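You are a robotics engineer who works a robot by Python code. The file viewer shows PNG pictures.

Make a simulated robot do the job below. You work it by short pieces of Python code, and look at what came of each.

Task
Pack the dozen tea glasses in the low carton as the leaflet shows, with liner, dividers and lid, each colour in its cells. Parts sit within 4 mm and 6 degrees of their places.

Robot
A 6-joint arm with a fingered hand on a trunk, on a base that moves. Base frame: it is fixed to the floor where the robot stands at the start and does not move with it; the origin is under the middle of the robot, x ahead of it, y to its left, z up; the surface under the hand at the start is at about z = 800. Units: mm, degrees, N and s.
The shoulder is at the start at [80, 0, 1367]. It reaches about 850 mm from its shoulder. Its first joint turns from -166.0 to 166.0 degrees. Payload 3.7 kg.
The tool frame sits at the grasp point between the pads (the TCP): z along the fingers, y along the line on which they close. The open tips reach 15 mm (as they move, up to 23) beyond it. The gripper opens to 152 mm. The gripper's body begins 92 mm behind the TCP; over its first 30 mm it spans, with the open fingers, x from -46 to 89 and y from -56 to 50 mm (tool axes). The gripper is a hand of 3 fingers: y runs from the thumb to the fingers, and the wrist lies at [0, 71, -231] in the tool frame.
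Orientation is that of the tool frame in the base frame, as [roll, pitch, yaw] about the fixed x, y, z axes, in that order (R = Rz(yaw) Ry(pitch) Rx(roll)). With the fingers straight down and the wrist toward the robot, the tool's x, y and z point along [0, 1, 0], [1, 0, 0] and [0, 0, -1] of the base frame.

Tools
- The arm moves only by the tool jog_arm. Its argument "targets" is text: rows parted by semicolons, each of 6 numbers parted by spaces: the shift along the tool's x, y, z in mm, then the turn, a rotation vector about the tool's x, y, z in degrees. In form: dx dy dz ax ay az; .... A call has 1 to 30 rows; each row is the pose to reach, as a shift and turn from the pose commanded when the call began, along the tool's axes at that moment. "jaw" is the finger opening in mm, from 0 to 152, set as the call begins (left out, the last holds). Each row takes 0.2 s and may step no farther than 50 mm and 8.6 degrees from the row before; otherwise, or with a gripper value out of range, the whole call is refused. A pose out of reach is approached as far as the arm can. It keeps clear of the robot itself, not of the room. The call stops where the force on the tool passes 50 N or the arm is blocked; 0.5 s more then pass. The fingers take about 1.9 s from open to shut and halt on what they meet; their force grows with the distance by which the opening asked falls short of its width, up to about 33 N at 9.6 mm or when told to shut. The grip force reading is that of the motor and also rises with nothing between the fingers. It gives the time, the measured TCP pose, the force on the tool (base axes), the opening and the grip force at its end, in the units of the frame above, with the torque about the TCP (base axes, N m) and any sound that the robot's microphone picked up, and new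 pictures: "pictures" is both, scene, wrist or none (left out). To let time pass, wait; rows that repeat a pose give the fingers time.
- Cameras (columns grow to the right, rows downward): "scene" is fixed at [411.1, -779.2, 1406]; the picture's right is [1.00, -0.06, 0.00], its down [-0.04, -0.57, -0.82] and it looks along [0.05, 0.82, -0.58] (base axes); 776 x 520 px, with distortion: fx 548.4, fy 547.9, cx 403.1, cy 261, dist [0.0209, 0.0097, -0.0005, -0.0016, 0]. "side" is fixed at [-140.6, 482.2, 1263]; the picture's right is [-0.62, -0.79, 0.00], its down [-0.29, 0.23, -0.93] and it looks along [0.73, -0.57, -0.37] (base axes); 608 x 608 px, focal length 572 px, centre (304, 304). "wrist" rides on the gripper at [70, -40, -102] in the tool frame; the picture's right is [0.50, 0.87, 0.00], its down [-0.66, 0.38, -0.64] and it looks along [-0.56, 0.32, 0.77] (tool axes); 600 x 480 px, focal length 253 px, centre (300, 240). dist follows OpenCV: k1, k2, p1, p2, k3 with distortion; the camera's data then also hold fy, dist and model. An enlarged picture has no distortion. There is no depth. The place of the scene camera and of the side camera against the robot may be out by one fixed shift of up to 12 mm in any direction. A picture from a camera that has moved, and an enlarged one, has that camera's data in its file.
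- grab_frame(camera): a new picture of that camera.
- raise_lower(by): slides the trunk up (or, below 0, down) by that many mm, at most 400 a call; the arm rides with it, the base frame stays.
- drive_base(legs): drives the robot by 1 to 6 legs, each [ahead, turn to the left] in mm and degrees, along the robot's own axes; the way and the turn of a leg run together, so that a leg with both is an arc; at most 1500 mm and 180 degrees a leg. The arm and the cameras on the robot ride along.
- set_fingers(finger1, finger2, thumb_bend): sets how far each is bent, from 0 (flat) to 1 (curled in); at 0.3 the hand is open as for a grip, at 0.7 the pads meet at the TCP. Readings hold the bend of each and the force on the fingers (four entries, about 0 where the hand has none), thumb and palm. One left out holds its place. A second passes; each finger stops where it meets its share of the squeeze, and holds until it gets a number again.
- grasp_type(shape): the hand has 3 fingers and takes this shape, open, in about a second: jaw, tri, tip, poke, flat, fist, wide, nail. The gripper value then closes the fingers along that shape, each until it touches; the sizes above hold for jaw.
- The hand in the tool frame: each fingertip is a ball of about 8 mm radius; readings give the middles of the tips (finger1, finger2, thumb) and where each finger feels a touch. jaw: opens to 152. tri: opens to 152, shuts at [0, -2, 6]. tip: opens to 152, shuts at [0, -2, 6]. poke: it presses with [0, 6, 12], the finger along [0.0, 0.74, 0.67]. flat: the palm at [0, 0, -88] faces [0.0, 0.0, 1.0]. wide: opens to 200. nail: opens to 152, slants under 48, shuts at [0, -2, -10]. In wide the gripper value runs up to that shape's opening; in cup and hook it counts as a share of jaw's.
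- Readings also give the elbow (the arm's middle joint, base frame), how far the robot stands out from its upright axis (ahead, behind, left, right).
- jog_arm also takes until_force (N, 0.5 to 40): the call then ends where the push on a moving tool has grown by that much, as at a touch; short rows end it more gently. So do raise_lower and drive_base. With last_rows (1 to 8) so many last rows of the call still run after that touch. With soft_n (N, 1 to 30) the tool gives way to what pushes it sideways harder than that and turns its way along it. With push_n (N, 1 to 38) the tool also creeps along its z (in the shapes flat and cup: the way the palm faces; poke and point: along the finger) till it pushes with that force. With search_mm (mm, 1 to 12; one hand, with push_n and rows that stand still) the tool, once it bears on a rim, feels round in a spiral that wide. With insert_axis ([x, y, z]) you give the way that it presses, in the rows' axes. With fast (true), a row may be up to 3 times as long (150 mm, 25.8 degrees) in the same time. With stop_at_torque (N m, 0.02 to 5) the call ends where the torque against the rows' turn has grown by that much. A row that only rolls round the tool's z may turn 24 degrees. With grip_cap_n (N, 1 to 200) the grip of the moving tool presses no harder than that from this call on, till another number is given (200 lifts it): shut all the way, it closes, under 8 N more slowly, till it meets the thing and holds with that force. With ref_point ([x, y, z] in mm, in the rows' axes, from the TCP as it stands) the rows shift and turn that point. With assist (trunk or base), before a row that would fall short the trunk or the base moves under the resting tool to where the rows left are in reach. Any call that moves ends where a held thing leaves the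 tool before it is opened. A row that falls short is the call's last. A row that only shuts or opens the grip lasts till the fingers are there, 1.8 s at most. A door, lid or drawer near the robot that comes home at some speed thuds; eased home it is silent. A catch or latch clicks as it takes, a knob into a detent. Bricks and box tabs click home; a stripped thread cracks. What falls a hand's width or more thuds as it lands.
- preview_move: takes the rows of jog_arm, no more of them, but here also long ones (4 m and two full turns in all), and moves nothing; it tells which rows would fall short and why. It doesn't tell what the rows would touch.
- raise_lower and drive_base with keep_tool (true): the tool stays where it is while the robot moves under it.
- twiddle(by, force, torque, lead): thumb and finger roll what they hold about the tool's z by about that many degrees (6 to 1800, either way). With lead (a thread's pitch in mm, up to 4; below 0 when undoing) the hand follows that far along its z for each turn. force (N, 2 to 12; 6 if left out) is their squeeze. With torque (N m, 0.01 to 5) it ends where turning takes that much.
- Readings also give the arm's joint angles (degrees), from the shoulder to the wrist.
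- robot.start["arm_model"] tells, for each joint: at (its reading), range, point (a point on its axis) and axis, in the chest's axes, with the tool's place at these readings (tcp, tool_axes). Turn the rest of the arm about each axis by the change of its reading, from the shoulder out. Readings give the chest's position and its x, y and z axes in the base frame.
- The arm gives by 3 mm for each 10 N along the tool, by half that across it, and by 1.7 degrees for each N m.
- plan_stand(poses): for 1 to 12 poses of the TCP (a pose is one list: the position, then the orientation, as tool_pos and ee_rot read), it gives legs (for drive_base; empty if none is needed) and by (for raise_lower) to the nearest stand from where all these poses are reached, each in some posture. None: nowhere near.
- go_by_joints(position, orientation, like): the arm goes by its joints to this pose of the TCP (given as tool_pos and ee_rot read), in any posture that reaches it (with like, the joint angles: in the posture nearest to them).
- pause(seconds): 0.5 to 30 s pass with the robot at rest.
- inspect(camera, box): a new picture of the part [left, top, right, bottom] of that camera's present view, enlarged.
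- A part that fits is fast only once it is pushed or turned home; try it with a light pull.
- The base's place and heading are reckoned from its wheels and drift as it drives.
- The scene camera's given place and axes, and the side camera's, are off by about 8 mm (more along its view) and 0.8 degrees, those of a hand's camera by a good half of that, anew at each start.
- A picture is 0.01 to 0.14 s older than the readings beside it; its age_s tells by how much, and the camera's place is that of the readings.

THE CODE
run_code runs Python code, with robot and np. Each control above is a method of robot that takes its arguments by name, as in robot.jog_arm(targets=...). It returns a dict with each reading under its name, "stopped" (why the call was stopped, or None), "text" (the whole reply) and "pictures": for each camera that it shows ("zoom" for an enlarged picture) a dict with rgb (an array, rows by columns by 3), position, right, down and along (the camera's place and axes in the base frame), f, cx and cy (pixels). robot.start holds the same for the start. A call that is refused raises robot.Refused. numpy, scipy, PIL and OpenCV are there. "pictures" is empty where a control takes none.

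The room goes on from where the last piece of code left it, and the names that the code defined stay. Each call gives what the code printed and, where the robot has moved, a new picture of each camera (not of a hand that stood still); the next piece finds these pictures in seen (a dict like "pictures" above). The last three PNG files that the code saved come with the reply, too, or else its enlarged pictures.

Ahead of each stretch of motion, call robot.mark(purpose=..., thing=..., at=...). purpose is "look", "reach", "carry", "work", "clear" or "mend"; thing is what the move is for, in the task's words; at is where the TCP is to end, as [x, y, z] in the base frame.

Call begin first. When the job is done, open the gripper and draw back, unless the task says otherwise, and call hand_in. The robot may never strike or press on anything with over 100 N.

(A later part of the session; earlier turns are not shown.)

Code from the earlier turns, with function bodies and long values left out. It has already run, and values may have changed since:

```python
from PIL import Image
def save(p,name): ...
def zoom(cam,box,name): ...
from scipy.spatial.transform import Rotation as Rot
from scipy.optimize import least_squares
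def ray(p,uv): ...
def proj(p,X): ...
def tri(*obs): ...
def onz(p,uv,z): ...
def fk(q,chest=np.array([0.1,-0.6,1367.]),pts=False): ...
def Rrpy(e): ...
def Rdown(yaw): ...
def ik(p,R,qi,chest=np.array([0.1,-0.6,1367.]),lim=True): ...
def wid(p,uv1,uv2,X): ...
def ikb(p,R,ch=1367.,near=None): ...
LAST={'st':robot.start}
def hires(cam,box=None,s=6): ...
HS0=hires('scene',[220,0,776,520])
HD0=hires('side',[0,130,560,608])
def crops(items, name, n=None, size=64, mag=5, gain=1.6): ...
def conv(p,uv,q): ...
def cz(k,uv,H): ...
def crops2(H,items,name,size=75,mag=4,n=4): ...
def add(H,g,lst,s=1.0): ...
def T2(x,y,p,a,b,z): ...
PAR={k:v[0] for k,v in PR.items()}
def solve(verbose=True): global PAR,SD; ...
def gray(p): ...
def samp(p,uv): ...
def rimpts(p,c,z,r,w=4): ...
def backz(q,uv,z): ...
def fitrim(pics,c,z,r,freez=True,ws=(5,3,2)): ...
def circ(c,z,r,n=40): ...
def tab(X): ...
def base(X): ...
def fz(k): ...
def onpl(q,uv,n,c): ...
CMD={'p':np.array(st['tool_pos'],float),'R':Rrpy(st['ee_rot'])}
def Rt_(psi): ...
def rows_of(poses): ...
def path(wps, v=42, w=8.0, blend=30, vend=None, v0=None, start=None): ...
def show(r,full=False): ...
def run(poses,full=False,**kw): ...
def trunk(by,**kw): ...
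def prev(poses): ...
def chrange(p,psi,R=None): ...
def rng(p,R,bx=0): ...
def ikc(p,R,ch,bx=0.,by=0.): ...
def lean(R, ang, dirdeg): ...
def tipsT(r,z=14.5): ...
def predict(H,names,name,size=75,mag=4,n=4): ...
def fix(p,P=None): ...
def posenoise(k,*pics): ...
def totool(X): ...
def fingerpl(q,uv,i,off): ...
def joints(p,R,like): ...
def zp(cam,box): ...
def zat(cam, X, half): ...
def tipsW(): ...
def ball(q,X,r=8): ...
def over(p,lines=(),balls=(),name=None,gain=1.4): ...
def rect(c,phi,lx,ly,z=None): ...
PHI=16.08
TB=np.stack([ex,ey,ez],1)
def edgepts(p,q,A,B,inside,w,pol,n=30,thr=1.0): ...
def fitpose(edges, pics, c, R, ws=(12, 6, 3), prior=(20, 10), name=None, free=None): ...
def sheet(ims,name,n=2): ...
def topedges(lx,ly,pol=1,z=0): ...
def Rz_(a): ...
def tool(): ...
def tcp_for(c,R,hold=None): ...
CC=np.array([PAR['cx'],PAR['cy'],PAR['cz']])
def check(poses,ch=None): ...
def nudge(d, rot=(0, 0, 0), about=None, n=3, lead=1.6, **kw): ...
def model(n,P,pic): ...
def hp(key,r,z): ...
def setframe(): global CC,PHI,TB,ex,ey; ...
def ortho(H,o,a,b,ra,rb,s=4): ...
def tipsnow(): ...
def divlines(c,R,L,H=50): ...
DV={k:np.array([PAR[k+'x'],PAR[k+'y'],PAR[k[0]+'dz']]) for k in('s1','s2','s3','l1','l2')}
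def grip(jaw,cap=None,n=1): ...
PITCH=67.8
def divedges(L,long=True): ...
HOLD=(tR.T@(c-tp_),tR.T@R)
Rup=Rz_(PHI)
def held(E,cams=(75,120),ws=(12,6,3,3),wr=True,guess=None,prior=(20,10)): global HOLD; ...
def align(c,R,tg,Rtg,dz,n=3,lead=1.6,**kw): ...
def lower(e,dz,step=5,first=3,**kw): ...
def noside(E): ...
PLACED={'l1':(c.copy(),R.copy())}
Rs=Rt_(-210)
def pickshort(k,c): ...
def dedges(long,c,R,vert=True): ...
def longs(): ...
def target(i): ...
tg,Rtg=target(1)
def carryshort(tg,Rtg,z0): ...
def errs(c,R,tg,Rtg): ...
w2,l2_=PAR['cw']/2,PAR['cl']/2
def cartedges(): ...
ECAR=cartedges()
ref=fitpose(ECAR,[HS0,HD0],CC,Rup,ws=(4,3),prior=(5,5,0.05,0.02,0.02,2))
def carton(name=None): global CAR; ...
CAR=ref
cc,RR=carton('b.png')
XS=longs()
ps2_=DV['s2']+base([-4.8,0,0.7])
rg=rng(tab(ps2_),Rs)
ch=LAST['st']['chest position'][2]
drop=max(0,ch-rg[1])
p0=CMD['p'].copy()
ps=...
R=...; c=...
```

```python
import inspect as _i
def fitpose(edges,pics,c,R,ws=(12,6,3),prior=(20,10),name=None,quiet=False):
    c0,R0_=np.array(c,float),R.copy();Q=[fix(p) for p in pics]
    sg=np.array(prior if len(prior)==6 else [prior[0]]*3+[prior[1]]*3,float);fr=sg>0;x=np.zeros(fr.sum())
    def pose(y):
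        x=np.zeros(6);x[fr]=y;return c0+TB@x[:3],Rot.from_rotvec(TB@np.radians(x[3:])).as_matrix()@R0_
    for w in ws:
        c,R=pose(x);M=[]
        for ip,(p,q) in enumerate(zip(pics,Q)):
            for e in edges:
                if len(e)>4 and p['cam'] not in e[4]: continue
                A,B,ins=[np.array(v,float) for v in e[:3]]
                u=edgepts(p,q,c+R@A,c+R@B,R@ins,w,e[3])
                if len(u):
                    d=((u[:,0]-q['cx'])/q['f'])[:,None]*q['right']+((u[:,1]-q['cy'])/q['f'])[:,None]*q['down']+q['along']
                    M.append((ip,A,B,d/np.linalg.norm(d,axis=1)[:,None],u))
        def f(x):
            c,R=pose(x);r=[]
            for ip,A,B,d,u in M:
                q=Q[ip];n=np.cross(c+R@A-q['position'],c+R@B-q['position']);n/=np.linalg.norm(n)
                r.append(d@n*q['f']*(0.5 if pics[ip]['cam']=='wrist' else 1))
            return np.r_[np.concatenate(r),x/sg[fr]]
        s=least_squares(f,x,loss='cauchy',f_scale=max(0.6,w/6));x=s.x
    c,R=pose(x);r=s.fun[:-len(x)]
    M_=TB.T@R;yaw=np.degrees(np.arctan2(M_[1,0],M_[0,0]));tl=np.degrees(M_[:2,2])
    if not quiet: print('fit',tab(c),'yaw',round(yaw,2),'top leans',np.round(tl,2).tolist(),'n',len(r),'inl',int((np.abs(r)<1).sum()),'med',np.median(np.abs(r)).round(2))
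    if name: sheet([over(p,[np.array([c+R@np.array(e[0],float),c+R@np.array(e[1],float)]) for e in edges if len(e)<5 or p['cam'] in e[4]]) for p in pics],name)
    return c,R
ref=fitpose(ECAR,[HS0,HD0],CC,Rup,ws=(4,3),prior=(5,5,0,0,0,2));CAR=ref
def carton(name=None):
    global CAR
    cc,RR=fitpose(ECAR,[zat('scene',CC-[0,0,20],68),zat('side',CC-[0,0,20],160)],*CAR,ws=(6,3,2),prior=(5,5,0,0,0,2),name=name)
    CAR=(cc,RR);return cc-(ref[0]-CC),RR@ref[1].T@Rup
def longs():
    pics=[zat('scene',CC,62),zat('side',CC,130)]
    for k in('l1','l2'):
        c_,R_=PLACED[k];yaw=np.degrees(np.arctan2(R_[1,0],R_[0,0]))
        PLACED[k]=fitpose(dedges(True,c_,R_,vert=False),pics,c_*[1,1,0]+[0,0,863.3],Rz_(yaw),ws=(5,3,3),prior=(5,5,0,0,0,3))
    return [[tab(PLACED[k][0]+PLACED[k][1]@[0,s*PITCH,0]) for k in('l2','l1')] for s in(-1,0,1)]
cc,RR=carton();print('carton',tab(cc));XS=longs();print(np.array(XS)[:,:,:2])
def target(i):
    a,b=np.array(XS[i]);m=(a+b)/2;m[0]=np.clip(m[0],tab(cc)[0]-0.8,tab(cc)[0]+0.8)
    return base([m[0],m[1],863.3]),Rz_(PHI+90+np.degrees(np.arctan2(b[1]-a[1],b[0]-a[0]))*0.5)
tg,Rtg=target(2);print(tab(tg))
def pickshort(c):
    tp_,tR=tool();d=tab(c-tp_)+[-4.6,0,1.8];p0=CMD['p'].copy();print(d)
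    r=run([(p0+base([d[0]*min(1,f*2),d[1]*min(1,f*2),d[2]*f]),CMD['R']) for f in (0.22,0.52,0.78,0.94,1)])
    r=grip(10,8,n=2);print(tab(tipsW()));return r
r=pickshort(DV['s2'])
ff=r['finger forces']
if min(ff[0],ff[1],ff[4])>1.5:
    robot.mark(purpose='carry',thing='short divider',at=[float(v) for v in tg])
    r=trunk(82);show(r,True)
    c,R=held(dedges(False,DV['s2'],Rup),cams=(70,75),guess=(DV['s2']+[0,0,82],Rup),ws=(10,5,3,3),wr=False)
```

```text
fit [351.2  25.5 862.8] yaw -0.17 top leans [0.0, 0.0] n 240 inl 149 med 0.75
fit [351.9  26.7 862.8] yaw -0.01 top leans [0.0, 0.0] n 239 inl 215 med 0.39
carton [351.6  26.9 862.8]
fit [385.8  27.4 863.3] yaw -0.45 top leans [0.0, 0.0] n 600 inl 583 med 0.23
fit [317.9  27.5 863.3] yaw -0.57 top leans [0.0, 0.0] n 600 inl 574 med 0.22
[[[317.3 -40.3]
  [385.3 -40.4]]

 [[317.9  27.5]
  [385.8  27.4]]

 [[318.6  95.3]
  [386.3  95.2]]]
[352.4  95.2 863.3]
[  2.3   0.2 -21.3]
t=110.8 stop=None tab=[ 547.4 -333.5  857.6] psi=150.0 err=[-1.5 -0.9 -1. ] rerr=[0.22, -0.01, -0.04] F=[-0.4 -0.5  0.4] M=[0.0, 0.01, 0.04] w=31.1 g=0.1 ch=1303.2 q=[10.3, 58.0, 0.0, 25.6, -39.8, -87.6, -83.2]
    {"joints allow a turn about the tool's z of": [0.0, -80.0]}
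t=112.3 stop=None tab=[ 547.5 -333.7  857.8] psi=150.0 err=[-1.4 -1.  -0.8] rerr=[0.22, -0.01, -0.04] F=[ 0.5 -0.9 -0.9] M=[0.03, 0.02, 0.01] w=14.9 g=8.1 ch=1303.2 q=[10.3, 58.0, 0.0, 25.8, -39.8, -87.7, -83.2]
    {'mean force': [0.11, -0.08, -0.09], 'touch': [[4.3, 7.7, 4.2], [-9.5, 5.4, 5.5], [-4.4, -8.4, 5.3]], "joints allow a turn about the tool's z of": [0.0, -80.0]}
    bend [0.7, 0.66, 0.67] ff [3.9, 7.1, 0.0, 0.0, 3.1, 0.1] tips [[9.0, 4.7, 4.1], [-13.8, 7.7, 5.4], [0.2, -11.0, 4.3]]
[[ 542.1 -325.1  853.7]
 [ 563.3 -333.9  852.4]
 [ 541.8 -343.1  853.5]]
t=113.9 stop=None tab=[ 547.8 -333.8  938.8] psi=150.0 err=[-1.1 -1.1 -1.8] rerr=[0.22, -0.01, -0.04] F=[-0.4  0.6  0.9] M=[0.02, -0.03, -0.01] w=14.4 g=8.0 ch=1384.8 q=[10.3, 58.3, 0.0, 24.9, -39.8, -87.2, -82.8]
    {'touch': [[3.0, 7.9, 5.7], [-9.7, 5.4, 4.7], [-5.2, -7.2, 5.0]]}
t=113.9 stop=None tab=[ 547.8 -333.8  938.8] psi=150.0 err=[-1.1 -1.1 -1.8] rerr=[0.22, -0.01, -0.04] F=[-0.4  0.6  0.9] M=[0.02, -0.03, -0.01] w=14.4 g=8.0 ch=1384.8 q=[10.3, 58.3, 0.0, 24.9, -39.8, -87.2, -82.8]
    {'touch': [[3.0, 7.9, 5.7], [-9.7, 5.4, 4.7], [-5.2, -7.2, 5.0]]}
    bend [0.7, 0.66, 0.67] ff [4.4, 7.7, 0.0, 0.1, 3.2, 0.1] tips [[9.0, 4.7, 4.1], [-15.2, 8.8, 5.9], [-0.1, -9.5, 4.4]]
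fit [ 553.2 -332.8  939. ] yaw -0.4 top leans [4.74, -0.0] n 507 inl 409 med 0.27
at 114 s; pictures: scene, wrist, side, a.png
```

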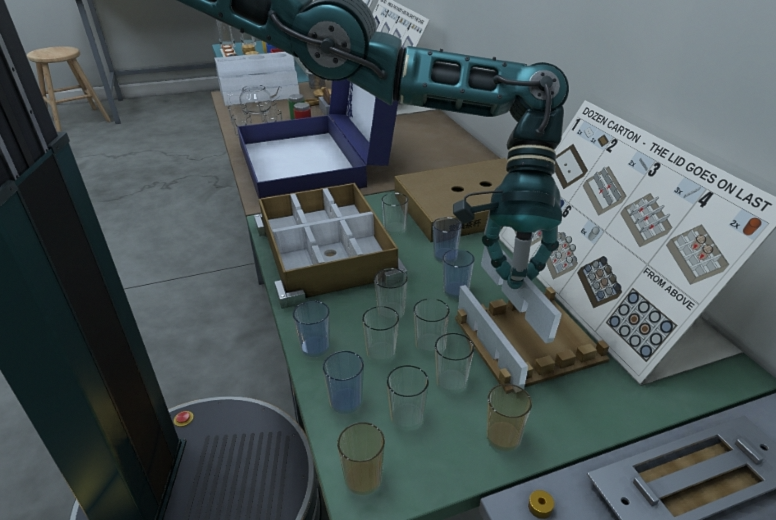

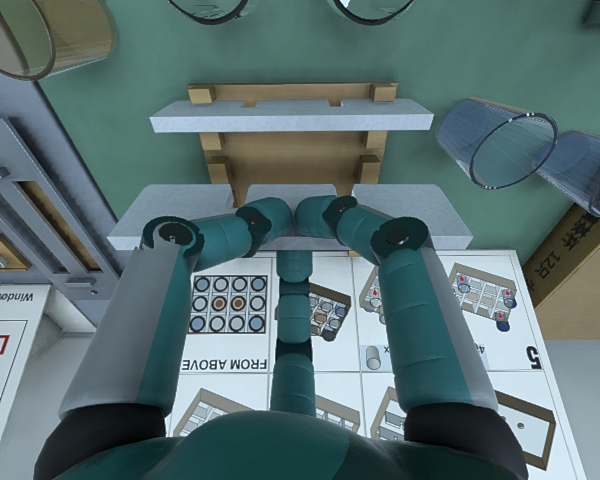

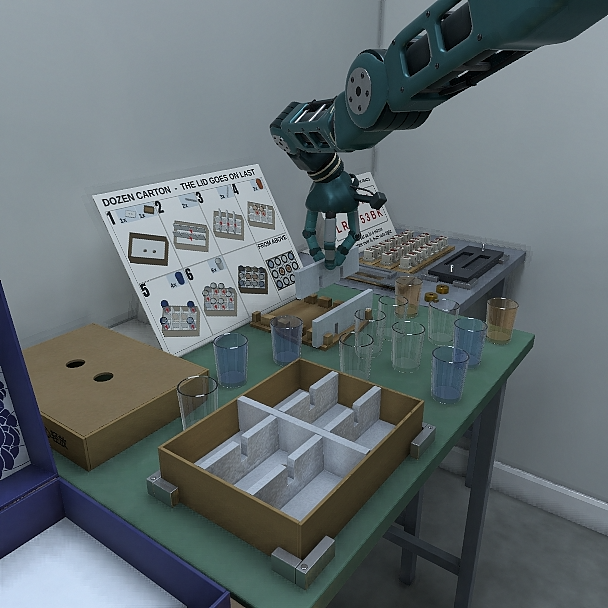

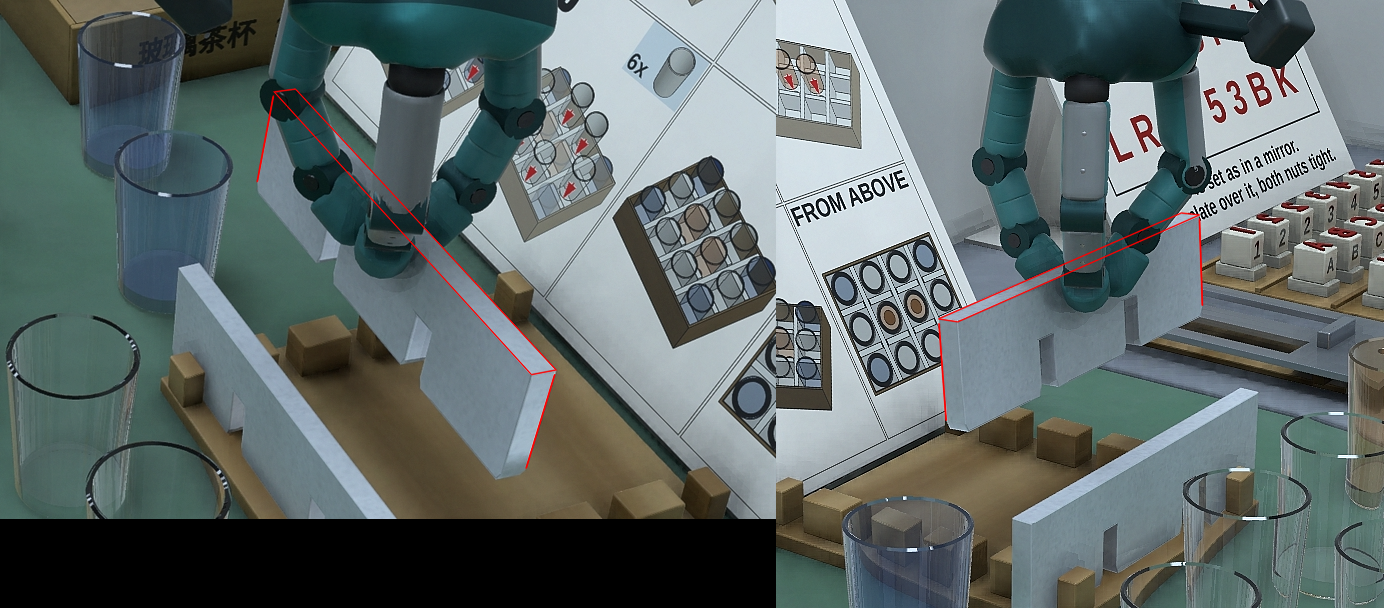

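```python
ref=fitpose(ECAR,[HS0,HD0],CC+[0,0,0.55],Rup,ws=(4,3),prior=(5,5,0,0,0,2));CAR=ref
cc,RR=carton();cc=cc*[1,1,0]+[0,0,CC[2]];print('carton',tab(cc))
tg,Rtg=target(2);print(tab(tg))
def carryshort(tg,Rtg,z0,off):
    wp=[tcp_for(base([470,-170,z0]),Rz_(PHI+42)),tcp_for(tg+base([6,-18,72]),Rz_(PHI+87)),tcp_for(tg+base(off)+[0,0,56],Rtg)]
    return path(wp,v=42,w=7.5,blend=25,vend=6,v0=10)
ps=carryshort(tg,Rtg,942,[-2,-1,0])
if check(ps):
    r=run(ps,full=True)
    c,R=held(dedges(False,tg,Rtg),cams=(60,125),wr=False,ws=(12,6,3,3));e,a=errs(c,R,tg,Rtg)
```

```text
fit [350.8  25.9 863.4] yaw -0.05 top leans [0.0, 0.0] n 240 inl 204 med 0.28
fit [351.7  26.8 863.4] yaw 0.06 top leans [0.0, 0.0] n 239 inl 239 med 0.23
carton [351.8  26.6 862.8]
[352.5  95.2 863.3]
rows 15 bad [] jump [] [[42, -93, -90, 1195], [73, -98, -107, 1125], [93, -98, -120, 1087], [108, -98, -128, 1063], [119, -99, -132, 1049], [126, -100, -133, 1043], [129, -100, -132, 1042], [127, -97, -129, 1042]] [127, -97, -129, 1042]
t=117.3 stop=None tab=[349.2  86.7 917.4] psi=-119.8 err=[-2.3 -2.1 -1.3] rerr=[0.04, -0.11, -0.11] F=[-0.6  0.7  0.1] M=[0.01, -0.01, -0.05] w=14.4 g=8.0 ch=1384.8 q=[-46.8, -5.1, 0.0, 127.0, -30.5, -97.1, -128.6]
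    {'touch': [[2.6, 7.8, 4.6], [-10.4, 5.7, 4.9], [-5.9, -6.6, 4.9]], "joints allow a turn about the tool's z of": [30.0, -40.0]}
    bend [0.7, 0.66, 0.67] ff [4.2, 7.4, 0.0, 0.0, 3.2, 0.1] tips [[8.3, 4.6, 4.9], [-15.2, 7.3, 5.6], [-0.1, -9.5, 4.4]]
fit [351.1  95.  918.3] yaw 89.88 top leans [0.04, 1.09] n 546 inl 505 med 0.23
to go [  1.4   0.2 -55. ] [1.09, -0.04, 0.1]
at 117 s; pictures: scene, wrist, side, a.png
```

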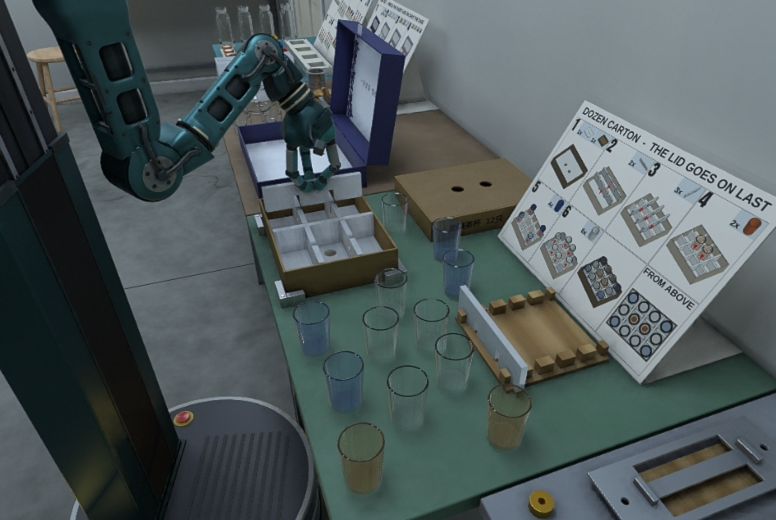

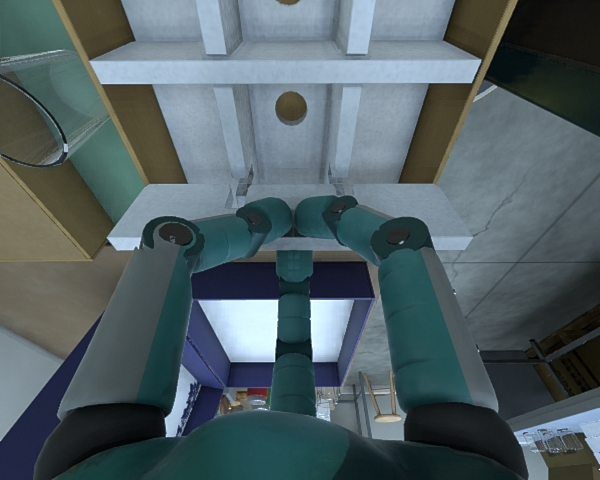

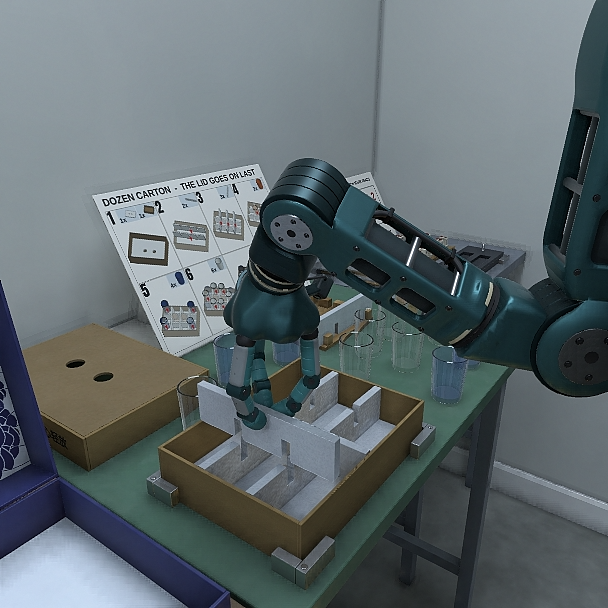

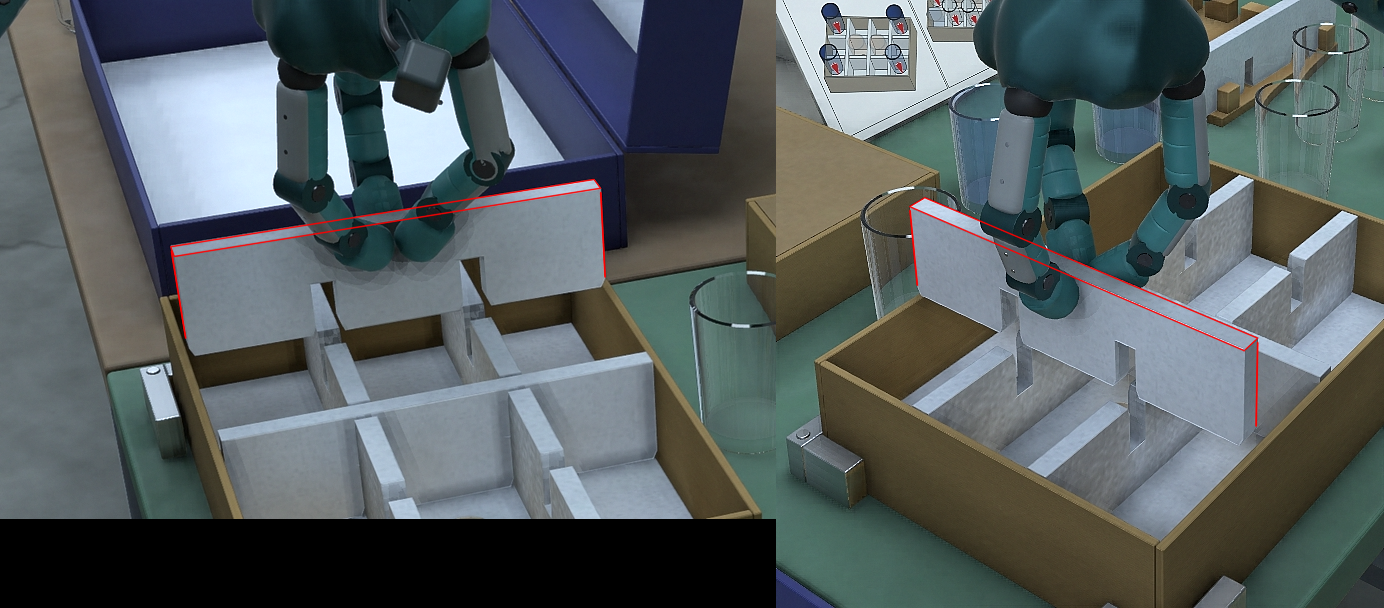

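```python
def lower2(e,a,about,dz,step=4,first=1.2,**kw):
    p0,R0_=CMD['p'].copy(),CMD['R'].copy();zs=[first,first*2.5]
    while zs[-1]+step<dz-2: zs.append(zs[-1]+step)
    zs=[z for z in zs if z<dz-1]+[dz];Rr=Rot.from_rotvec(TB@np.radians(a)).as_matrix()
    return run([(about+Rr@(p0-about)+base([e[0],e[1],-z]),Rr@R0_) for z in zs],**kw)
r=lower2(e*0.85,a,c,25,until_force=2.5,full=True)
c,R=held(dedges(False,tg,Rtg),cams=(60,125),wr=False,ws=(8,4,3),prior=(10,10,10,0.7,3,3));e,a=errs(c,R,tg,Rtg)
```

```text
t=119.1 stop=stopped in row 6: the force on the tool changed by as much as was asked; the commanded pose now lies on the row's line, as far along as the tool got tab=[350.2  88.8 906.8] psi=-120.0 err=[0. 0. 0.] rerr=[0.0, 0.0, 0.0] F=[-1.9  0.   0. ] M=[-0.01, 0.0, 0.03] w=14.5 g=8.0 ch=1384.8 q=[-45.8, -5.9, 0.0, 125.1, -28.9, -94.2, -127.4]
    {'touch': [[3.0, 8.3, 4.7], [-9.8, 6.0, 5.1], [-4.7, -5.7, 3.7]], "joints allow a turn about the tool's z of": [30.0, -40.0], 'stopped in row 6': "the force on the tool changed by as much as was asked; the commanded pose now lies on the row's line, as far along as the tool got"}
    bend [0.7, 0.66, 0.67] ff [4.2, 8.0, 0.1, 0.1, 3.8, 0.0] tips [[7.3, 4.2, 2.3], [-15.2, 7.3, 5.6], [0.2, -9.0, 4.2]]
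time: 119.1
tool_pos: [311.7, 182.7, 906.8]
ee_rot: [176.8, 5.0, -103.9]
force: [-1.8, -0.5, 0.0]
wrist_torque: [-0.01, 0.0, 0.03]
width: 14.5
gripper_force: 8.0
shape: jaw
bend: [0.7, 0.66, 0.67]
finger forces: [4.2, 8.0, 0.1, 0.1, 3.8, 0.0]
fingertips: [[7.3, 4.2, 2.3], [-15.2, 7.3, 5.6], [0.2, -9.0, 4.2]]
touch: [[3.0, 8.3, 4.7], [-9.8, 6.0, 5.1], [-4.7, -5.7, 3.7]]
joint angles: [-45.8, -5.9, 
fit [351.6  96.1 906.7] yaw 89.86 top leans [-2.26, 0.06] n 550 inl 510 med 0.22
to go [  0.8  -0.9 -43.4] [0.06, 2.27, 0.12]
at 119 s; pictures: scene, wrist, side, a.png
```

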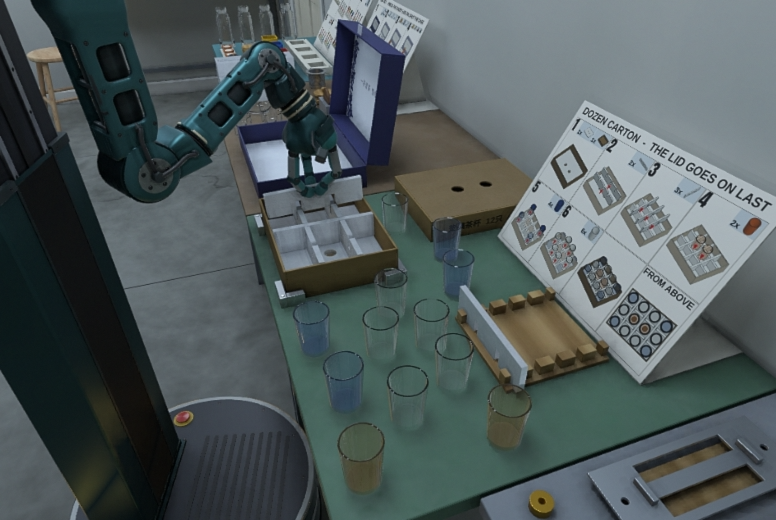

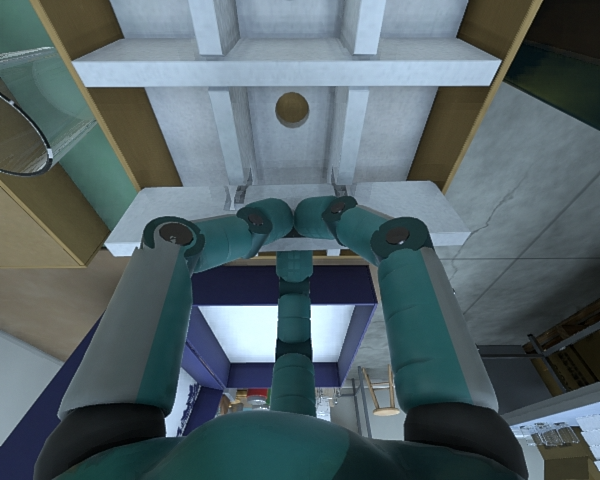

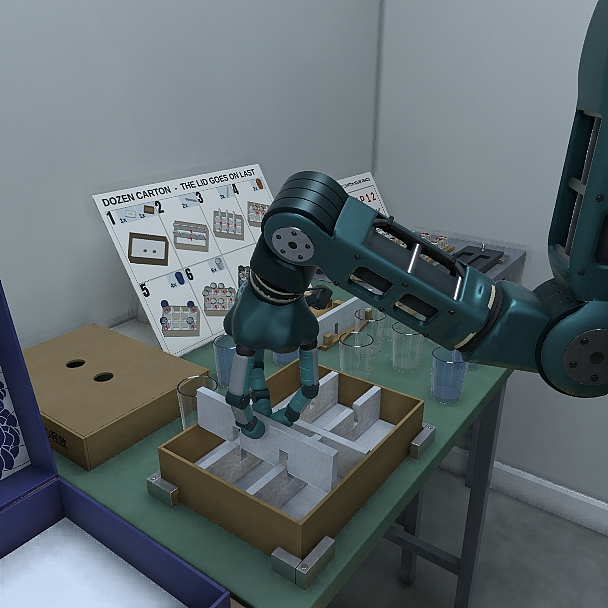

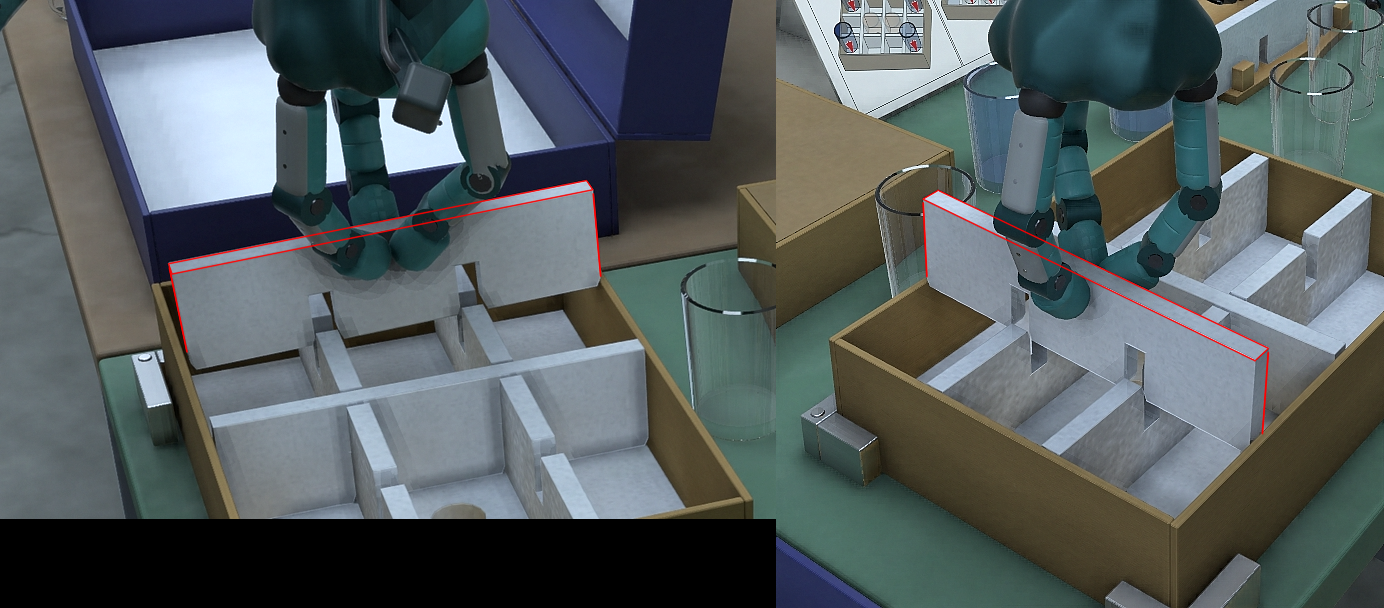

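```python
r=lower2([-0.3,-0.7],[0,2.3,0],c,15,step=3,first=0.6,until_force=3,full=True)
c,R=held(dedges(False,tg,Rtg),cams=(60,125),wr=False,ws=(8,4,3),prior=(10,10,10,0.7,3,3));e,a=errs(c,R,tg,Rtg)
```

```text
t=120.6 stop=stopped in row 5: the force on the tool changed by as much as was asked; the commanded pose now lies on the row's line, as far along as the tool got tab=[349.2  87.7 900. ] psi=-120.0 err=[0. 0. 0.] rerr=[0.0, 0.0, 0.0] F=[-2.7  0.3  0.9] M=[-0.01, 0.0, 0.02] w=14.4 g=8.2 ch=1384.8 q=[-44.7, -4.8, 0.0, 123.3, -27.3, -94.8, -128.3]
    {'touch': [[3.0, 7.0, 4.9], [-9.8, 6.1, 4.8], [-4.7, -6.5, 4.0]], "joints allow a turn about the tool's z of": [30.0, -40.0], 'stopped in row 5': "the force on the tool changed by as much as was asked; the commanded pose now lies on the row's line, as far along as the tool got"}
    bend [0.71, 0.66, 0.67] ff [3.9, 8.0, 0.0, 0.0, 5.0, 0.0] tips [[7.3, 4.2, 2.3], [-14.9, 9.3, 5.5], [-0.3, -9.1, 3.3]]
time: 120.6
tool_pos: [311.1, 181.3, 900.0]
ee_rot: [174.9, 4.2, -103.9]
force: [-2.7, -0.5, 0.9]
wrist_torque: [-0.01, 0.0, 0.02]
width: 14.4
gripper_force: 8.2
shape: jaw
bend: [0.71, 0.66, 0.67]
finger forces: [3.9, 8.0, 0.0, 0.0, 5.0, 0.0]
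fingertips: [[7.3, 4.2, 2.3], [-14.9, 9.3, 5.5], [-0.3, -9.1, 3.3]]
touch: [[3.0, 7.0, 4.9], [-9.8, 6.1, 4.8], [-4.7, -6.5, 4.0]]
joint angles: [-44.7, -4.8
fit [351.2  96.5 902.2] yaw 89.66 top leans [-4.83, -0.21] n 537 inl 487 med 0.2
to go [  1.3  -1.2 -38.9] [-0.22, 4.84, 0.33]
at 121 s; pictures: scene, wrist, side, a.png
```

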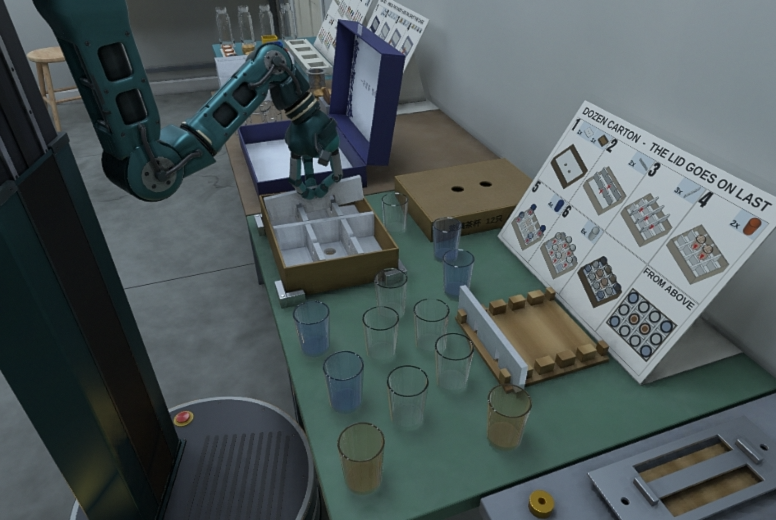

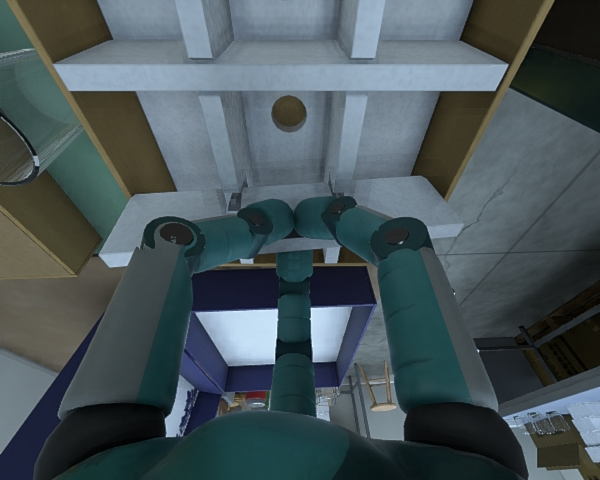

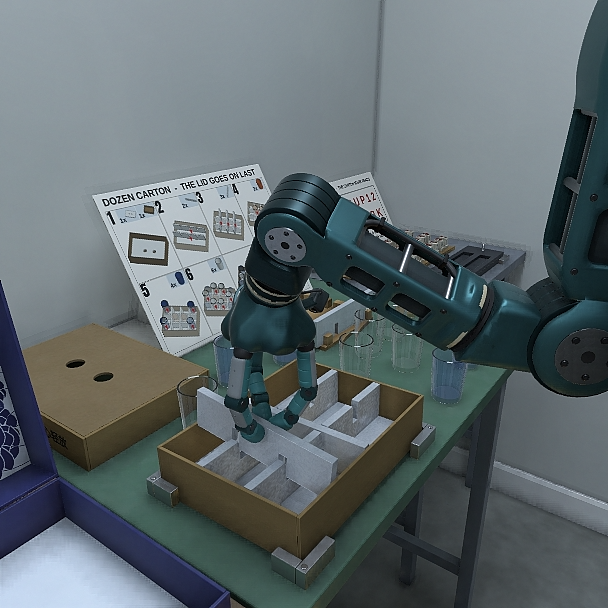

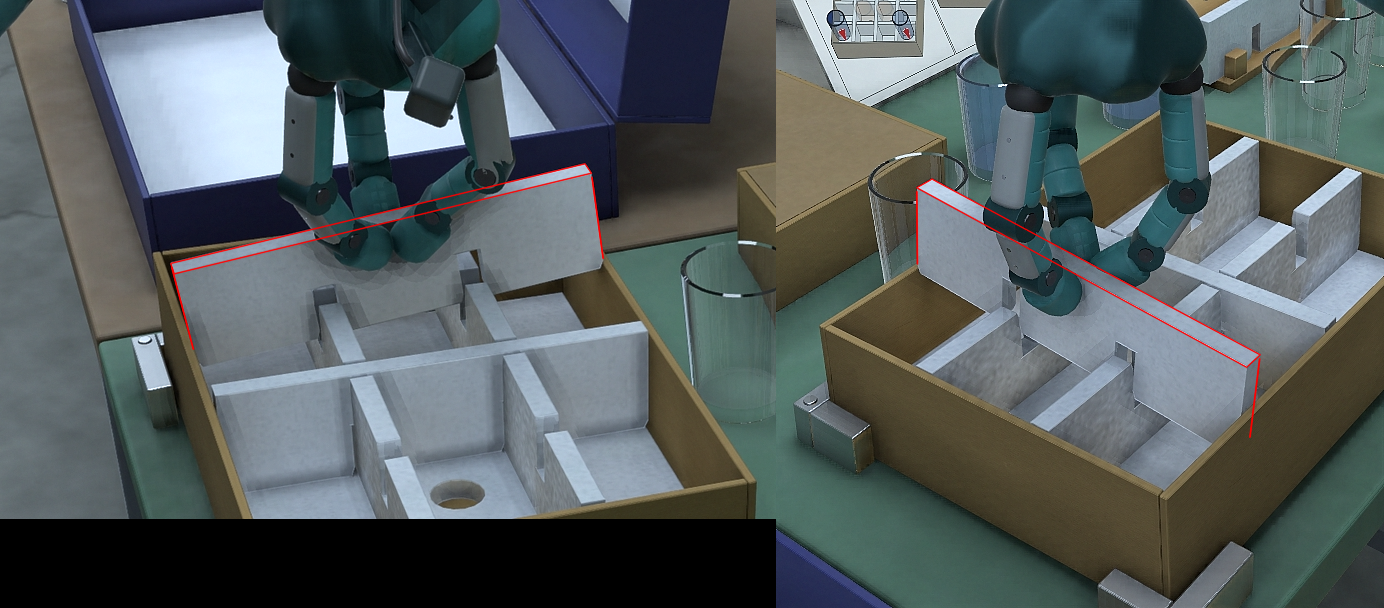

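```python
cc,RR=carton('b.png');cc=cc*[1,1,0]+[0,0,CC[2]];print('carton',tab(cc))
XS=longs();print(np.array(XS)[:,:,:2])
over(zat('scene',base([449,96,865]),22),[],[],'a.png');over(zat('side',base([449,96,865]),35),[],[],'c.png')
```

```text
fit [353.5  26.3 863.4] yaw -0.37 top leans [0.0, 0.0] n 195 inl 144 med 0.55
carton [353.5  26.1 862.8]
fit [388.8  25.  863.3] yaw -0.79 top leans [0.0, 0.0] n 475 inl 284 med 0.84
fit [317.5  28.7 863.3] yaw -1.23 top leans [0.0, 0.0] n 324 inl 133 med 1.31
[[[316.1 -39.1]
  [387.9 -42.7]]

 [[317.5  28.7]
  [388.8  25. ]]

 [[319.   96.5]
  [389.8  92.8]]]
at 121 s; pictures: b.png, a.png, c.png
```

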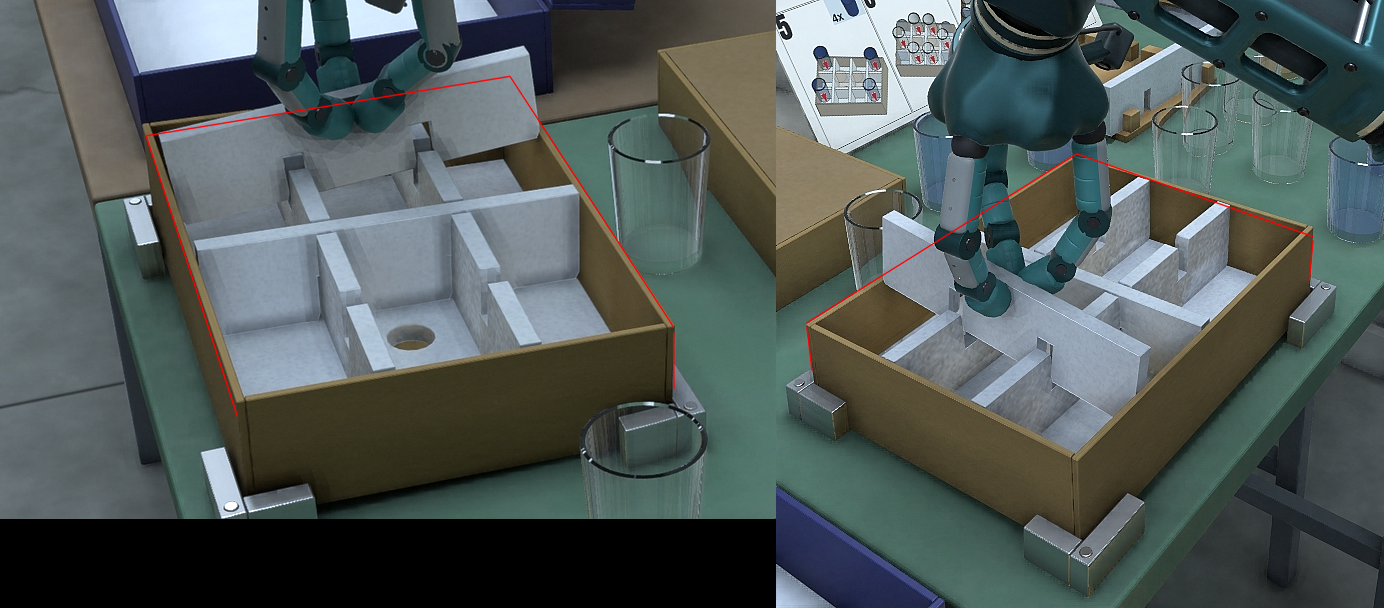

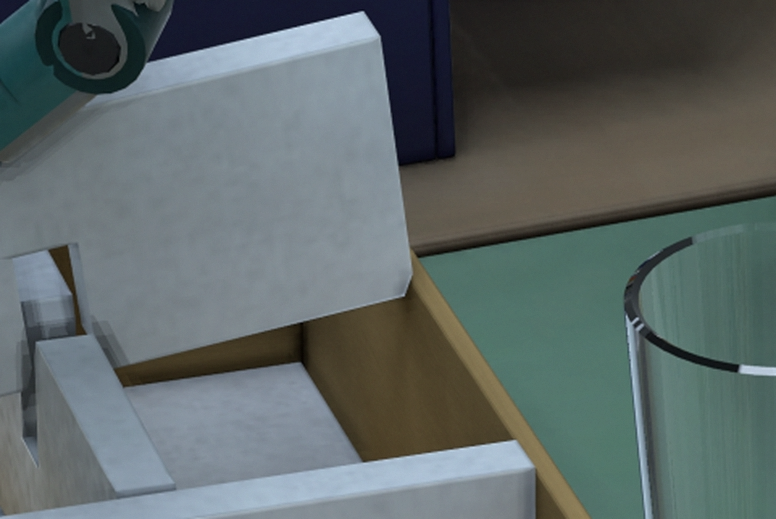

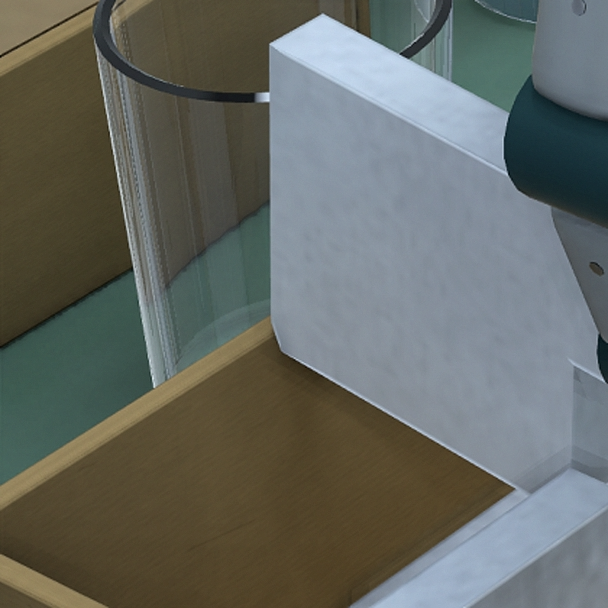

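```python
import inspect as _insp
print(tab(CMD['p']) if isinstance(CMD,dict) and 'p' in CMD else CMD)
```

```text
[349.2  87.7 900. ]
at 121 s; pictures: none, as the robot has not moved
```

```python
a=zat('scene',base([352,90,870]),70);b=zat('side',base([352,90,870]),130);w=robot.grab_frame(camera='wrist')['pictures']['wrist']
Image.fromarray(a['rgb']).save('a.png');Image.fromarray(b['rgb']).save('b.png');Image.fromarray(w['rgb']).save('w.png')
```

```text
at 121 s; pictures: a.png, b.png, w.png
```

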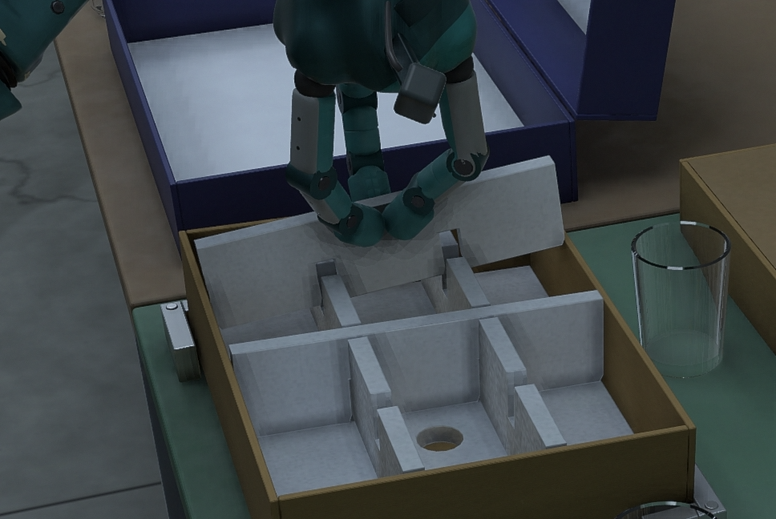

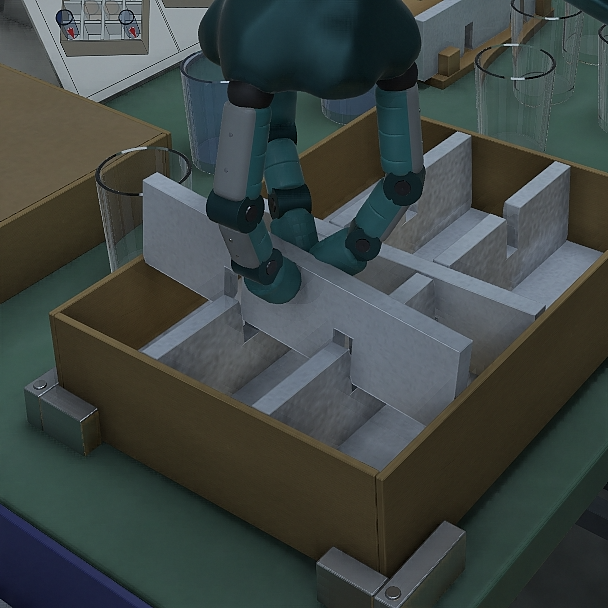

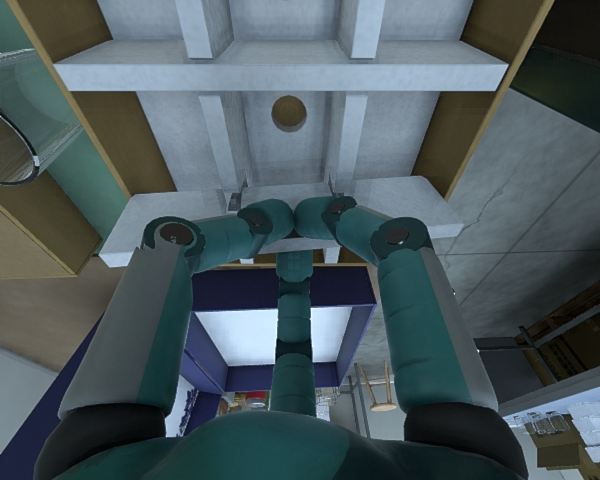

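```python
tp_,tR=tool();c,R=tp_+tR@HOLD[0],tR@HOLD[1]
c,R=held(dedges(False,c,R),ws=(6,3,3))
print('hand z axis',np.round(TB.T@tR[:,2],3))
tg=base([351.8,95.2,863.3]);e,a=errs(c,R,tg,Rtg)
print(tab(tg),np.round(TB.T@Rtg,3))
p0,R0=CMD['p'].copy(),CMD['R'].copy()
def mv(d,f):
    Rr=Rot.from_rotvec(TB@np.radians(np.array(a)*f)).as_matrix();return (c+Rr@(p0-c)+base(d),Rr@R0)
ps=[mv([-2,0,1.5],0),mv([-2.5,-0.3,2],0.3),mv([-1.2,-0.7,1.2],0.7),mv([e[0],e[1],0],1)]
check(ps)
```

```text
fit [351.2  96.5 902.3] yaw 89.63 top leans [-4.83, 0.07] n 633 inl 576 med 0.24
hand z axis [-0.   0.1 -1. ]
to go [  0.6  -1.3 -39. ] [0.06, 4.83, 0.35]
[351.8  95.2 863.3] [[ 0. -1.  0.]
 [ 1.  0.  0.]
 [ 0.  0.  1.]]
rows 4 bad [] jump [] [[124, -95, -128, 1042], [124, -96, -129, 1042], [122, -98, -130, 1042], [121, -99, -131, 1042]] [121, -99, -131, 1042]
at 121 s; pictures: a.png
```

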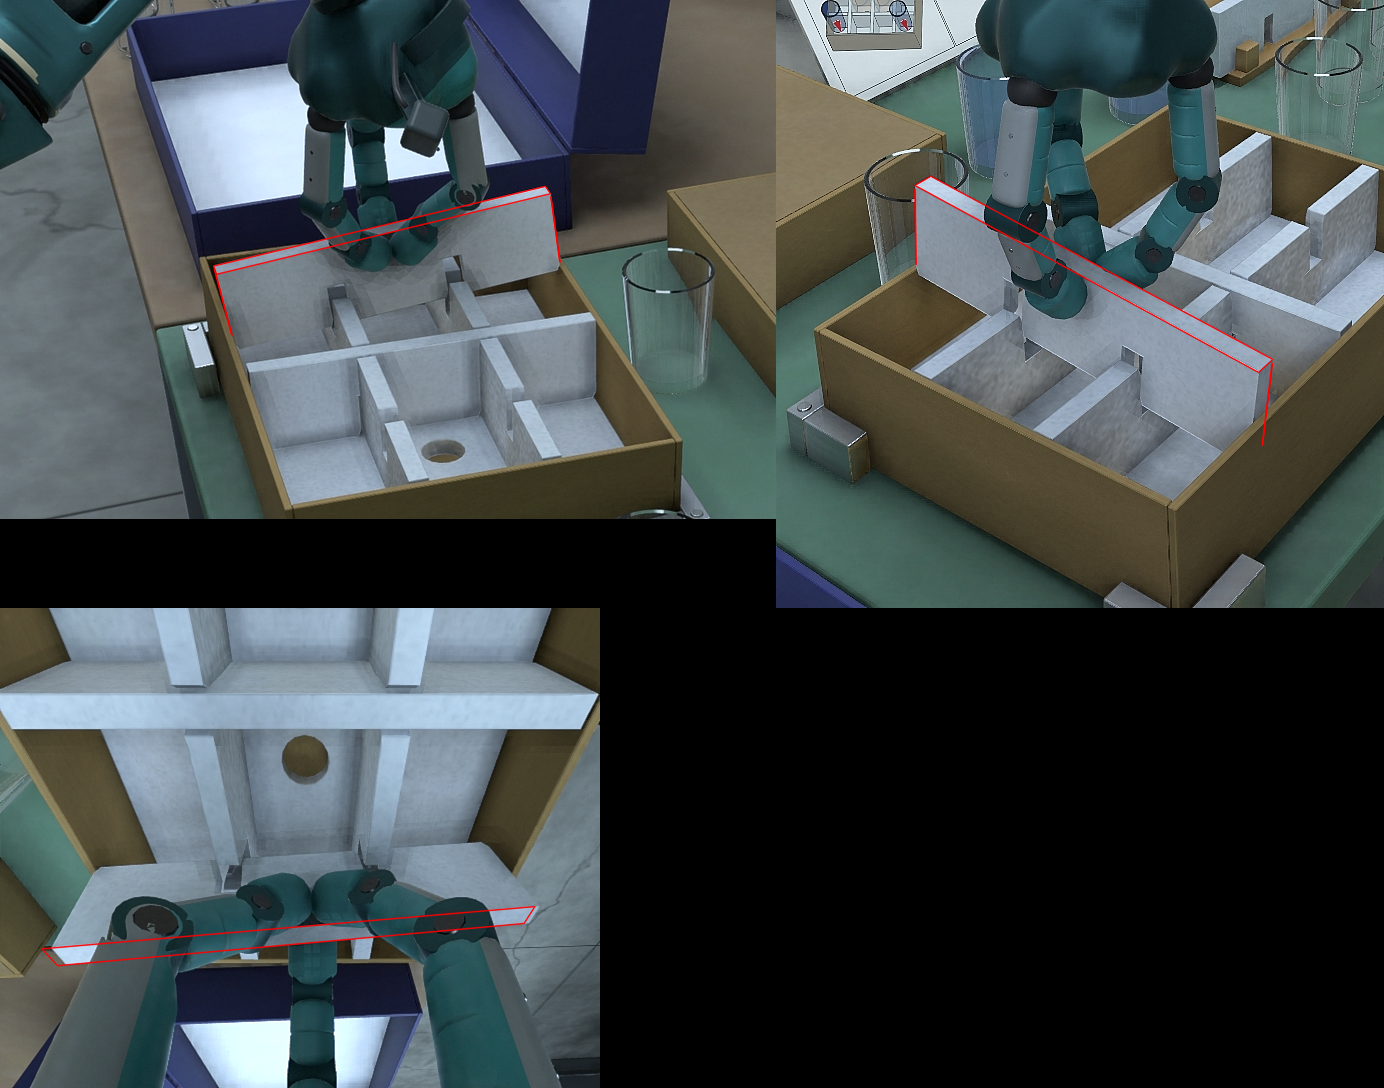

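```python
robot.mark(purpose='mend',thing='short divider',at=[float(v) for v in ps[-1][0]])
r=run(ps,full=True,until_force=8)
tp_,tR=tool();c,R=tp_+tR@HOLD[0],tR@HOLD[1]
c,R=held(dedges(False,c,R),ws=(10,6,3,3));e,a=errs(c,R,tg,Rtg)
cc,Rc=carton('b.png');print(tab(cc))
```

```text
t=122.1 stop=None tab=[351.5  87.8 902.2] psi=-119.7 err=[1.7 1.5 2. ] rerr=[-0.33, 0.28, 0.18] F=[-0.4  0.9  0.1] M=[-0.02, -0.0, 0.02] w=14.1 g=8.1 ch=1384.7 q=[-42.3, -1.3, 0.0, 120.7, -24.5, -99.1, -132.0]
    {'touch': [[2.9, 7.0, 6.2], [-9.8, 6.1, 5.2], [-4.9, -6.1, 4.0]], "joints allow a turn about the tool's z of": [30.0, -40.0]}
    bend [0.71, 0.65, 0.67] ff [4.4, 7.9, 0.0, 0.0, 4.1, 0.0] tips [[7.5, 3.6, 2.9], [-14.9, 9.3, 5.5], [-0.3, -9.1, 3.3]]
fit [353.9  95.9 902.5] yaw 89.86 top leans [3.48, 0.45] n 651 inl 594 med 0.25
to go [ -2.1  -0.7 -39.2] [0.45, -3.48, 0.14]
fit [351.7  26.8 863.4] yaw 0.09 top leans [0.0, 0.0] n 190 inl 187 med 0.23
[351.7  26.6 862.8]
at 122 s; pictures: scene, wrist, side, a.png, b.png
```

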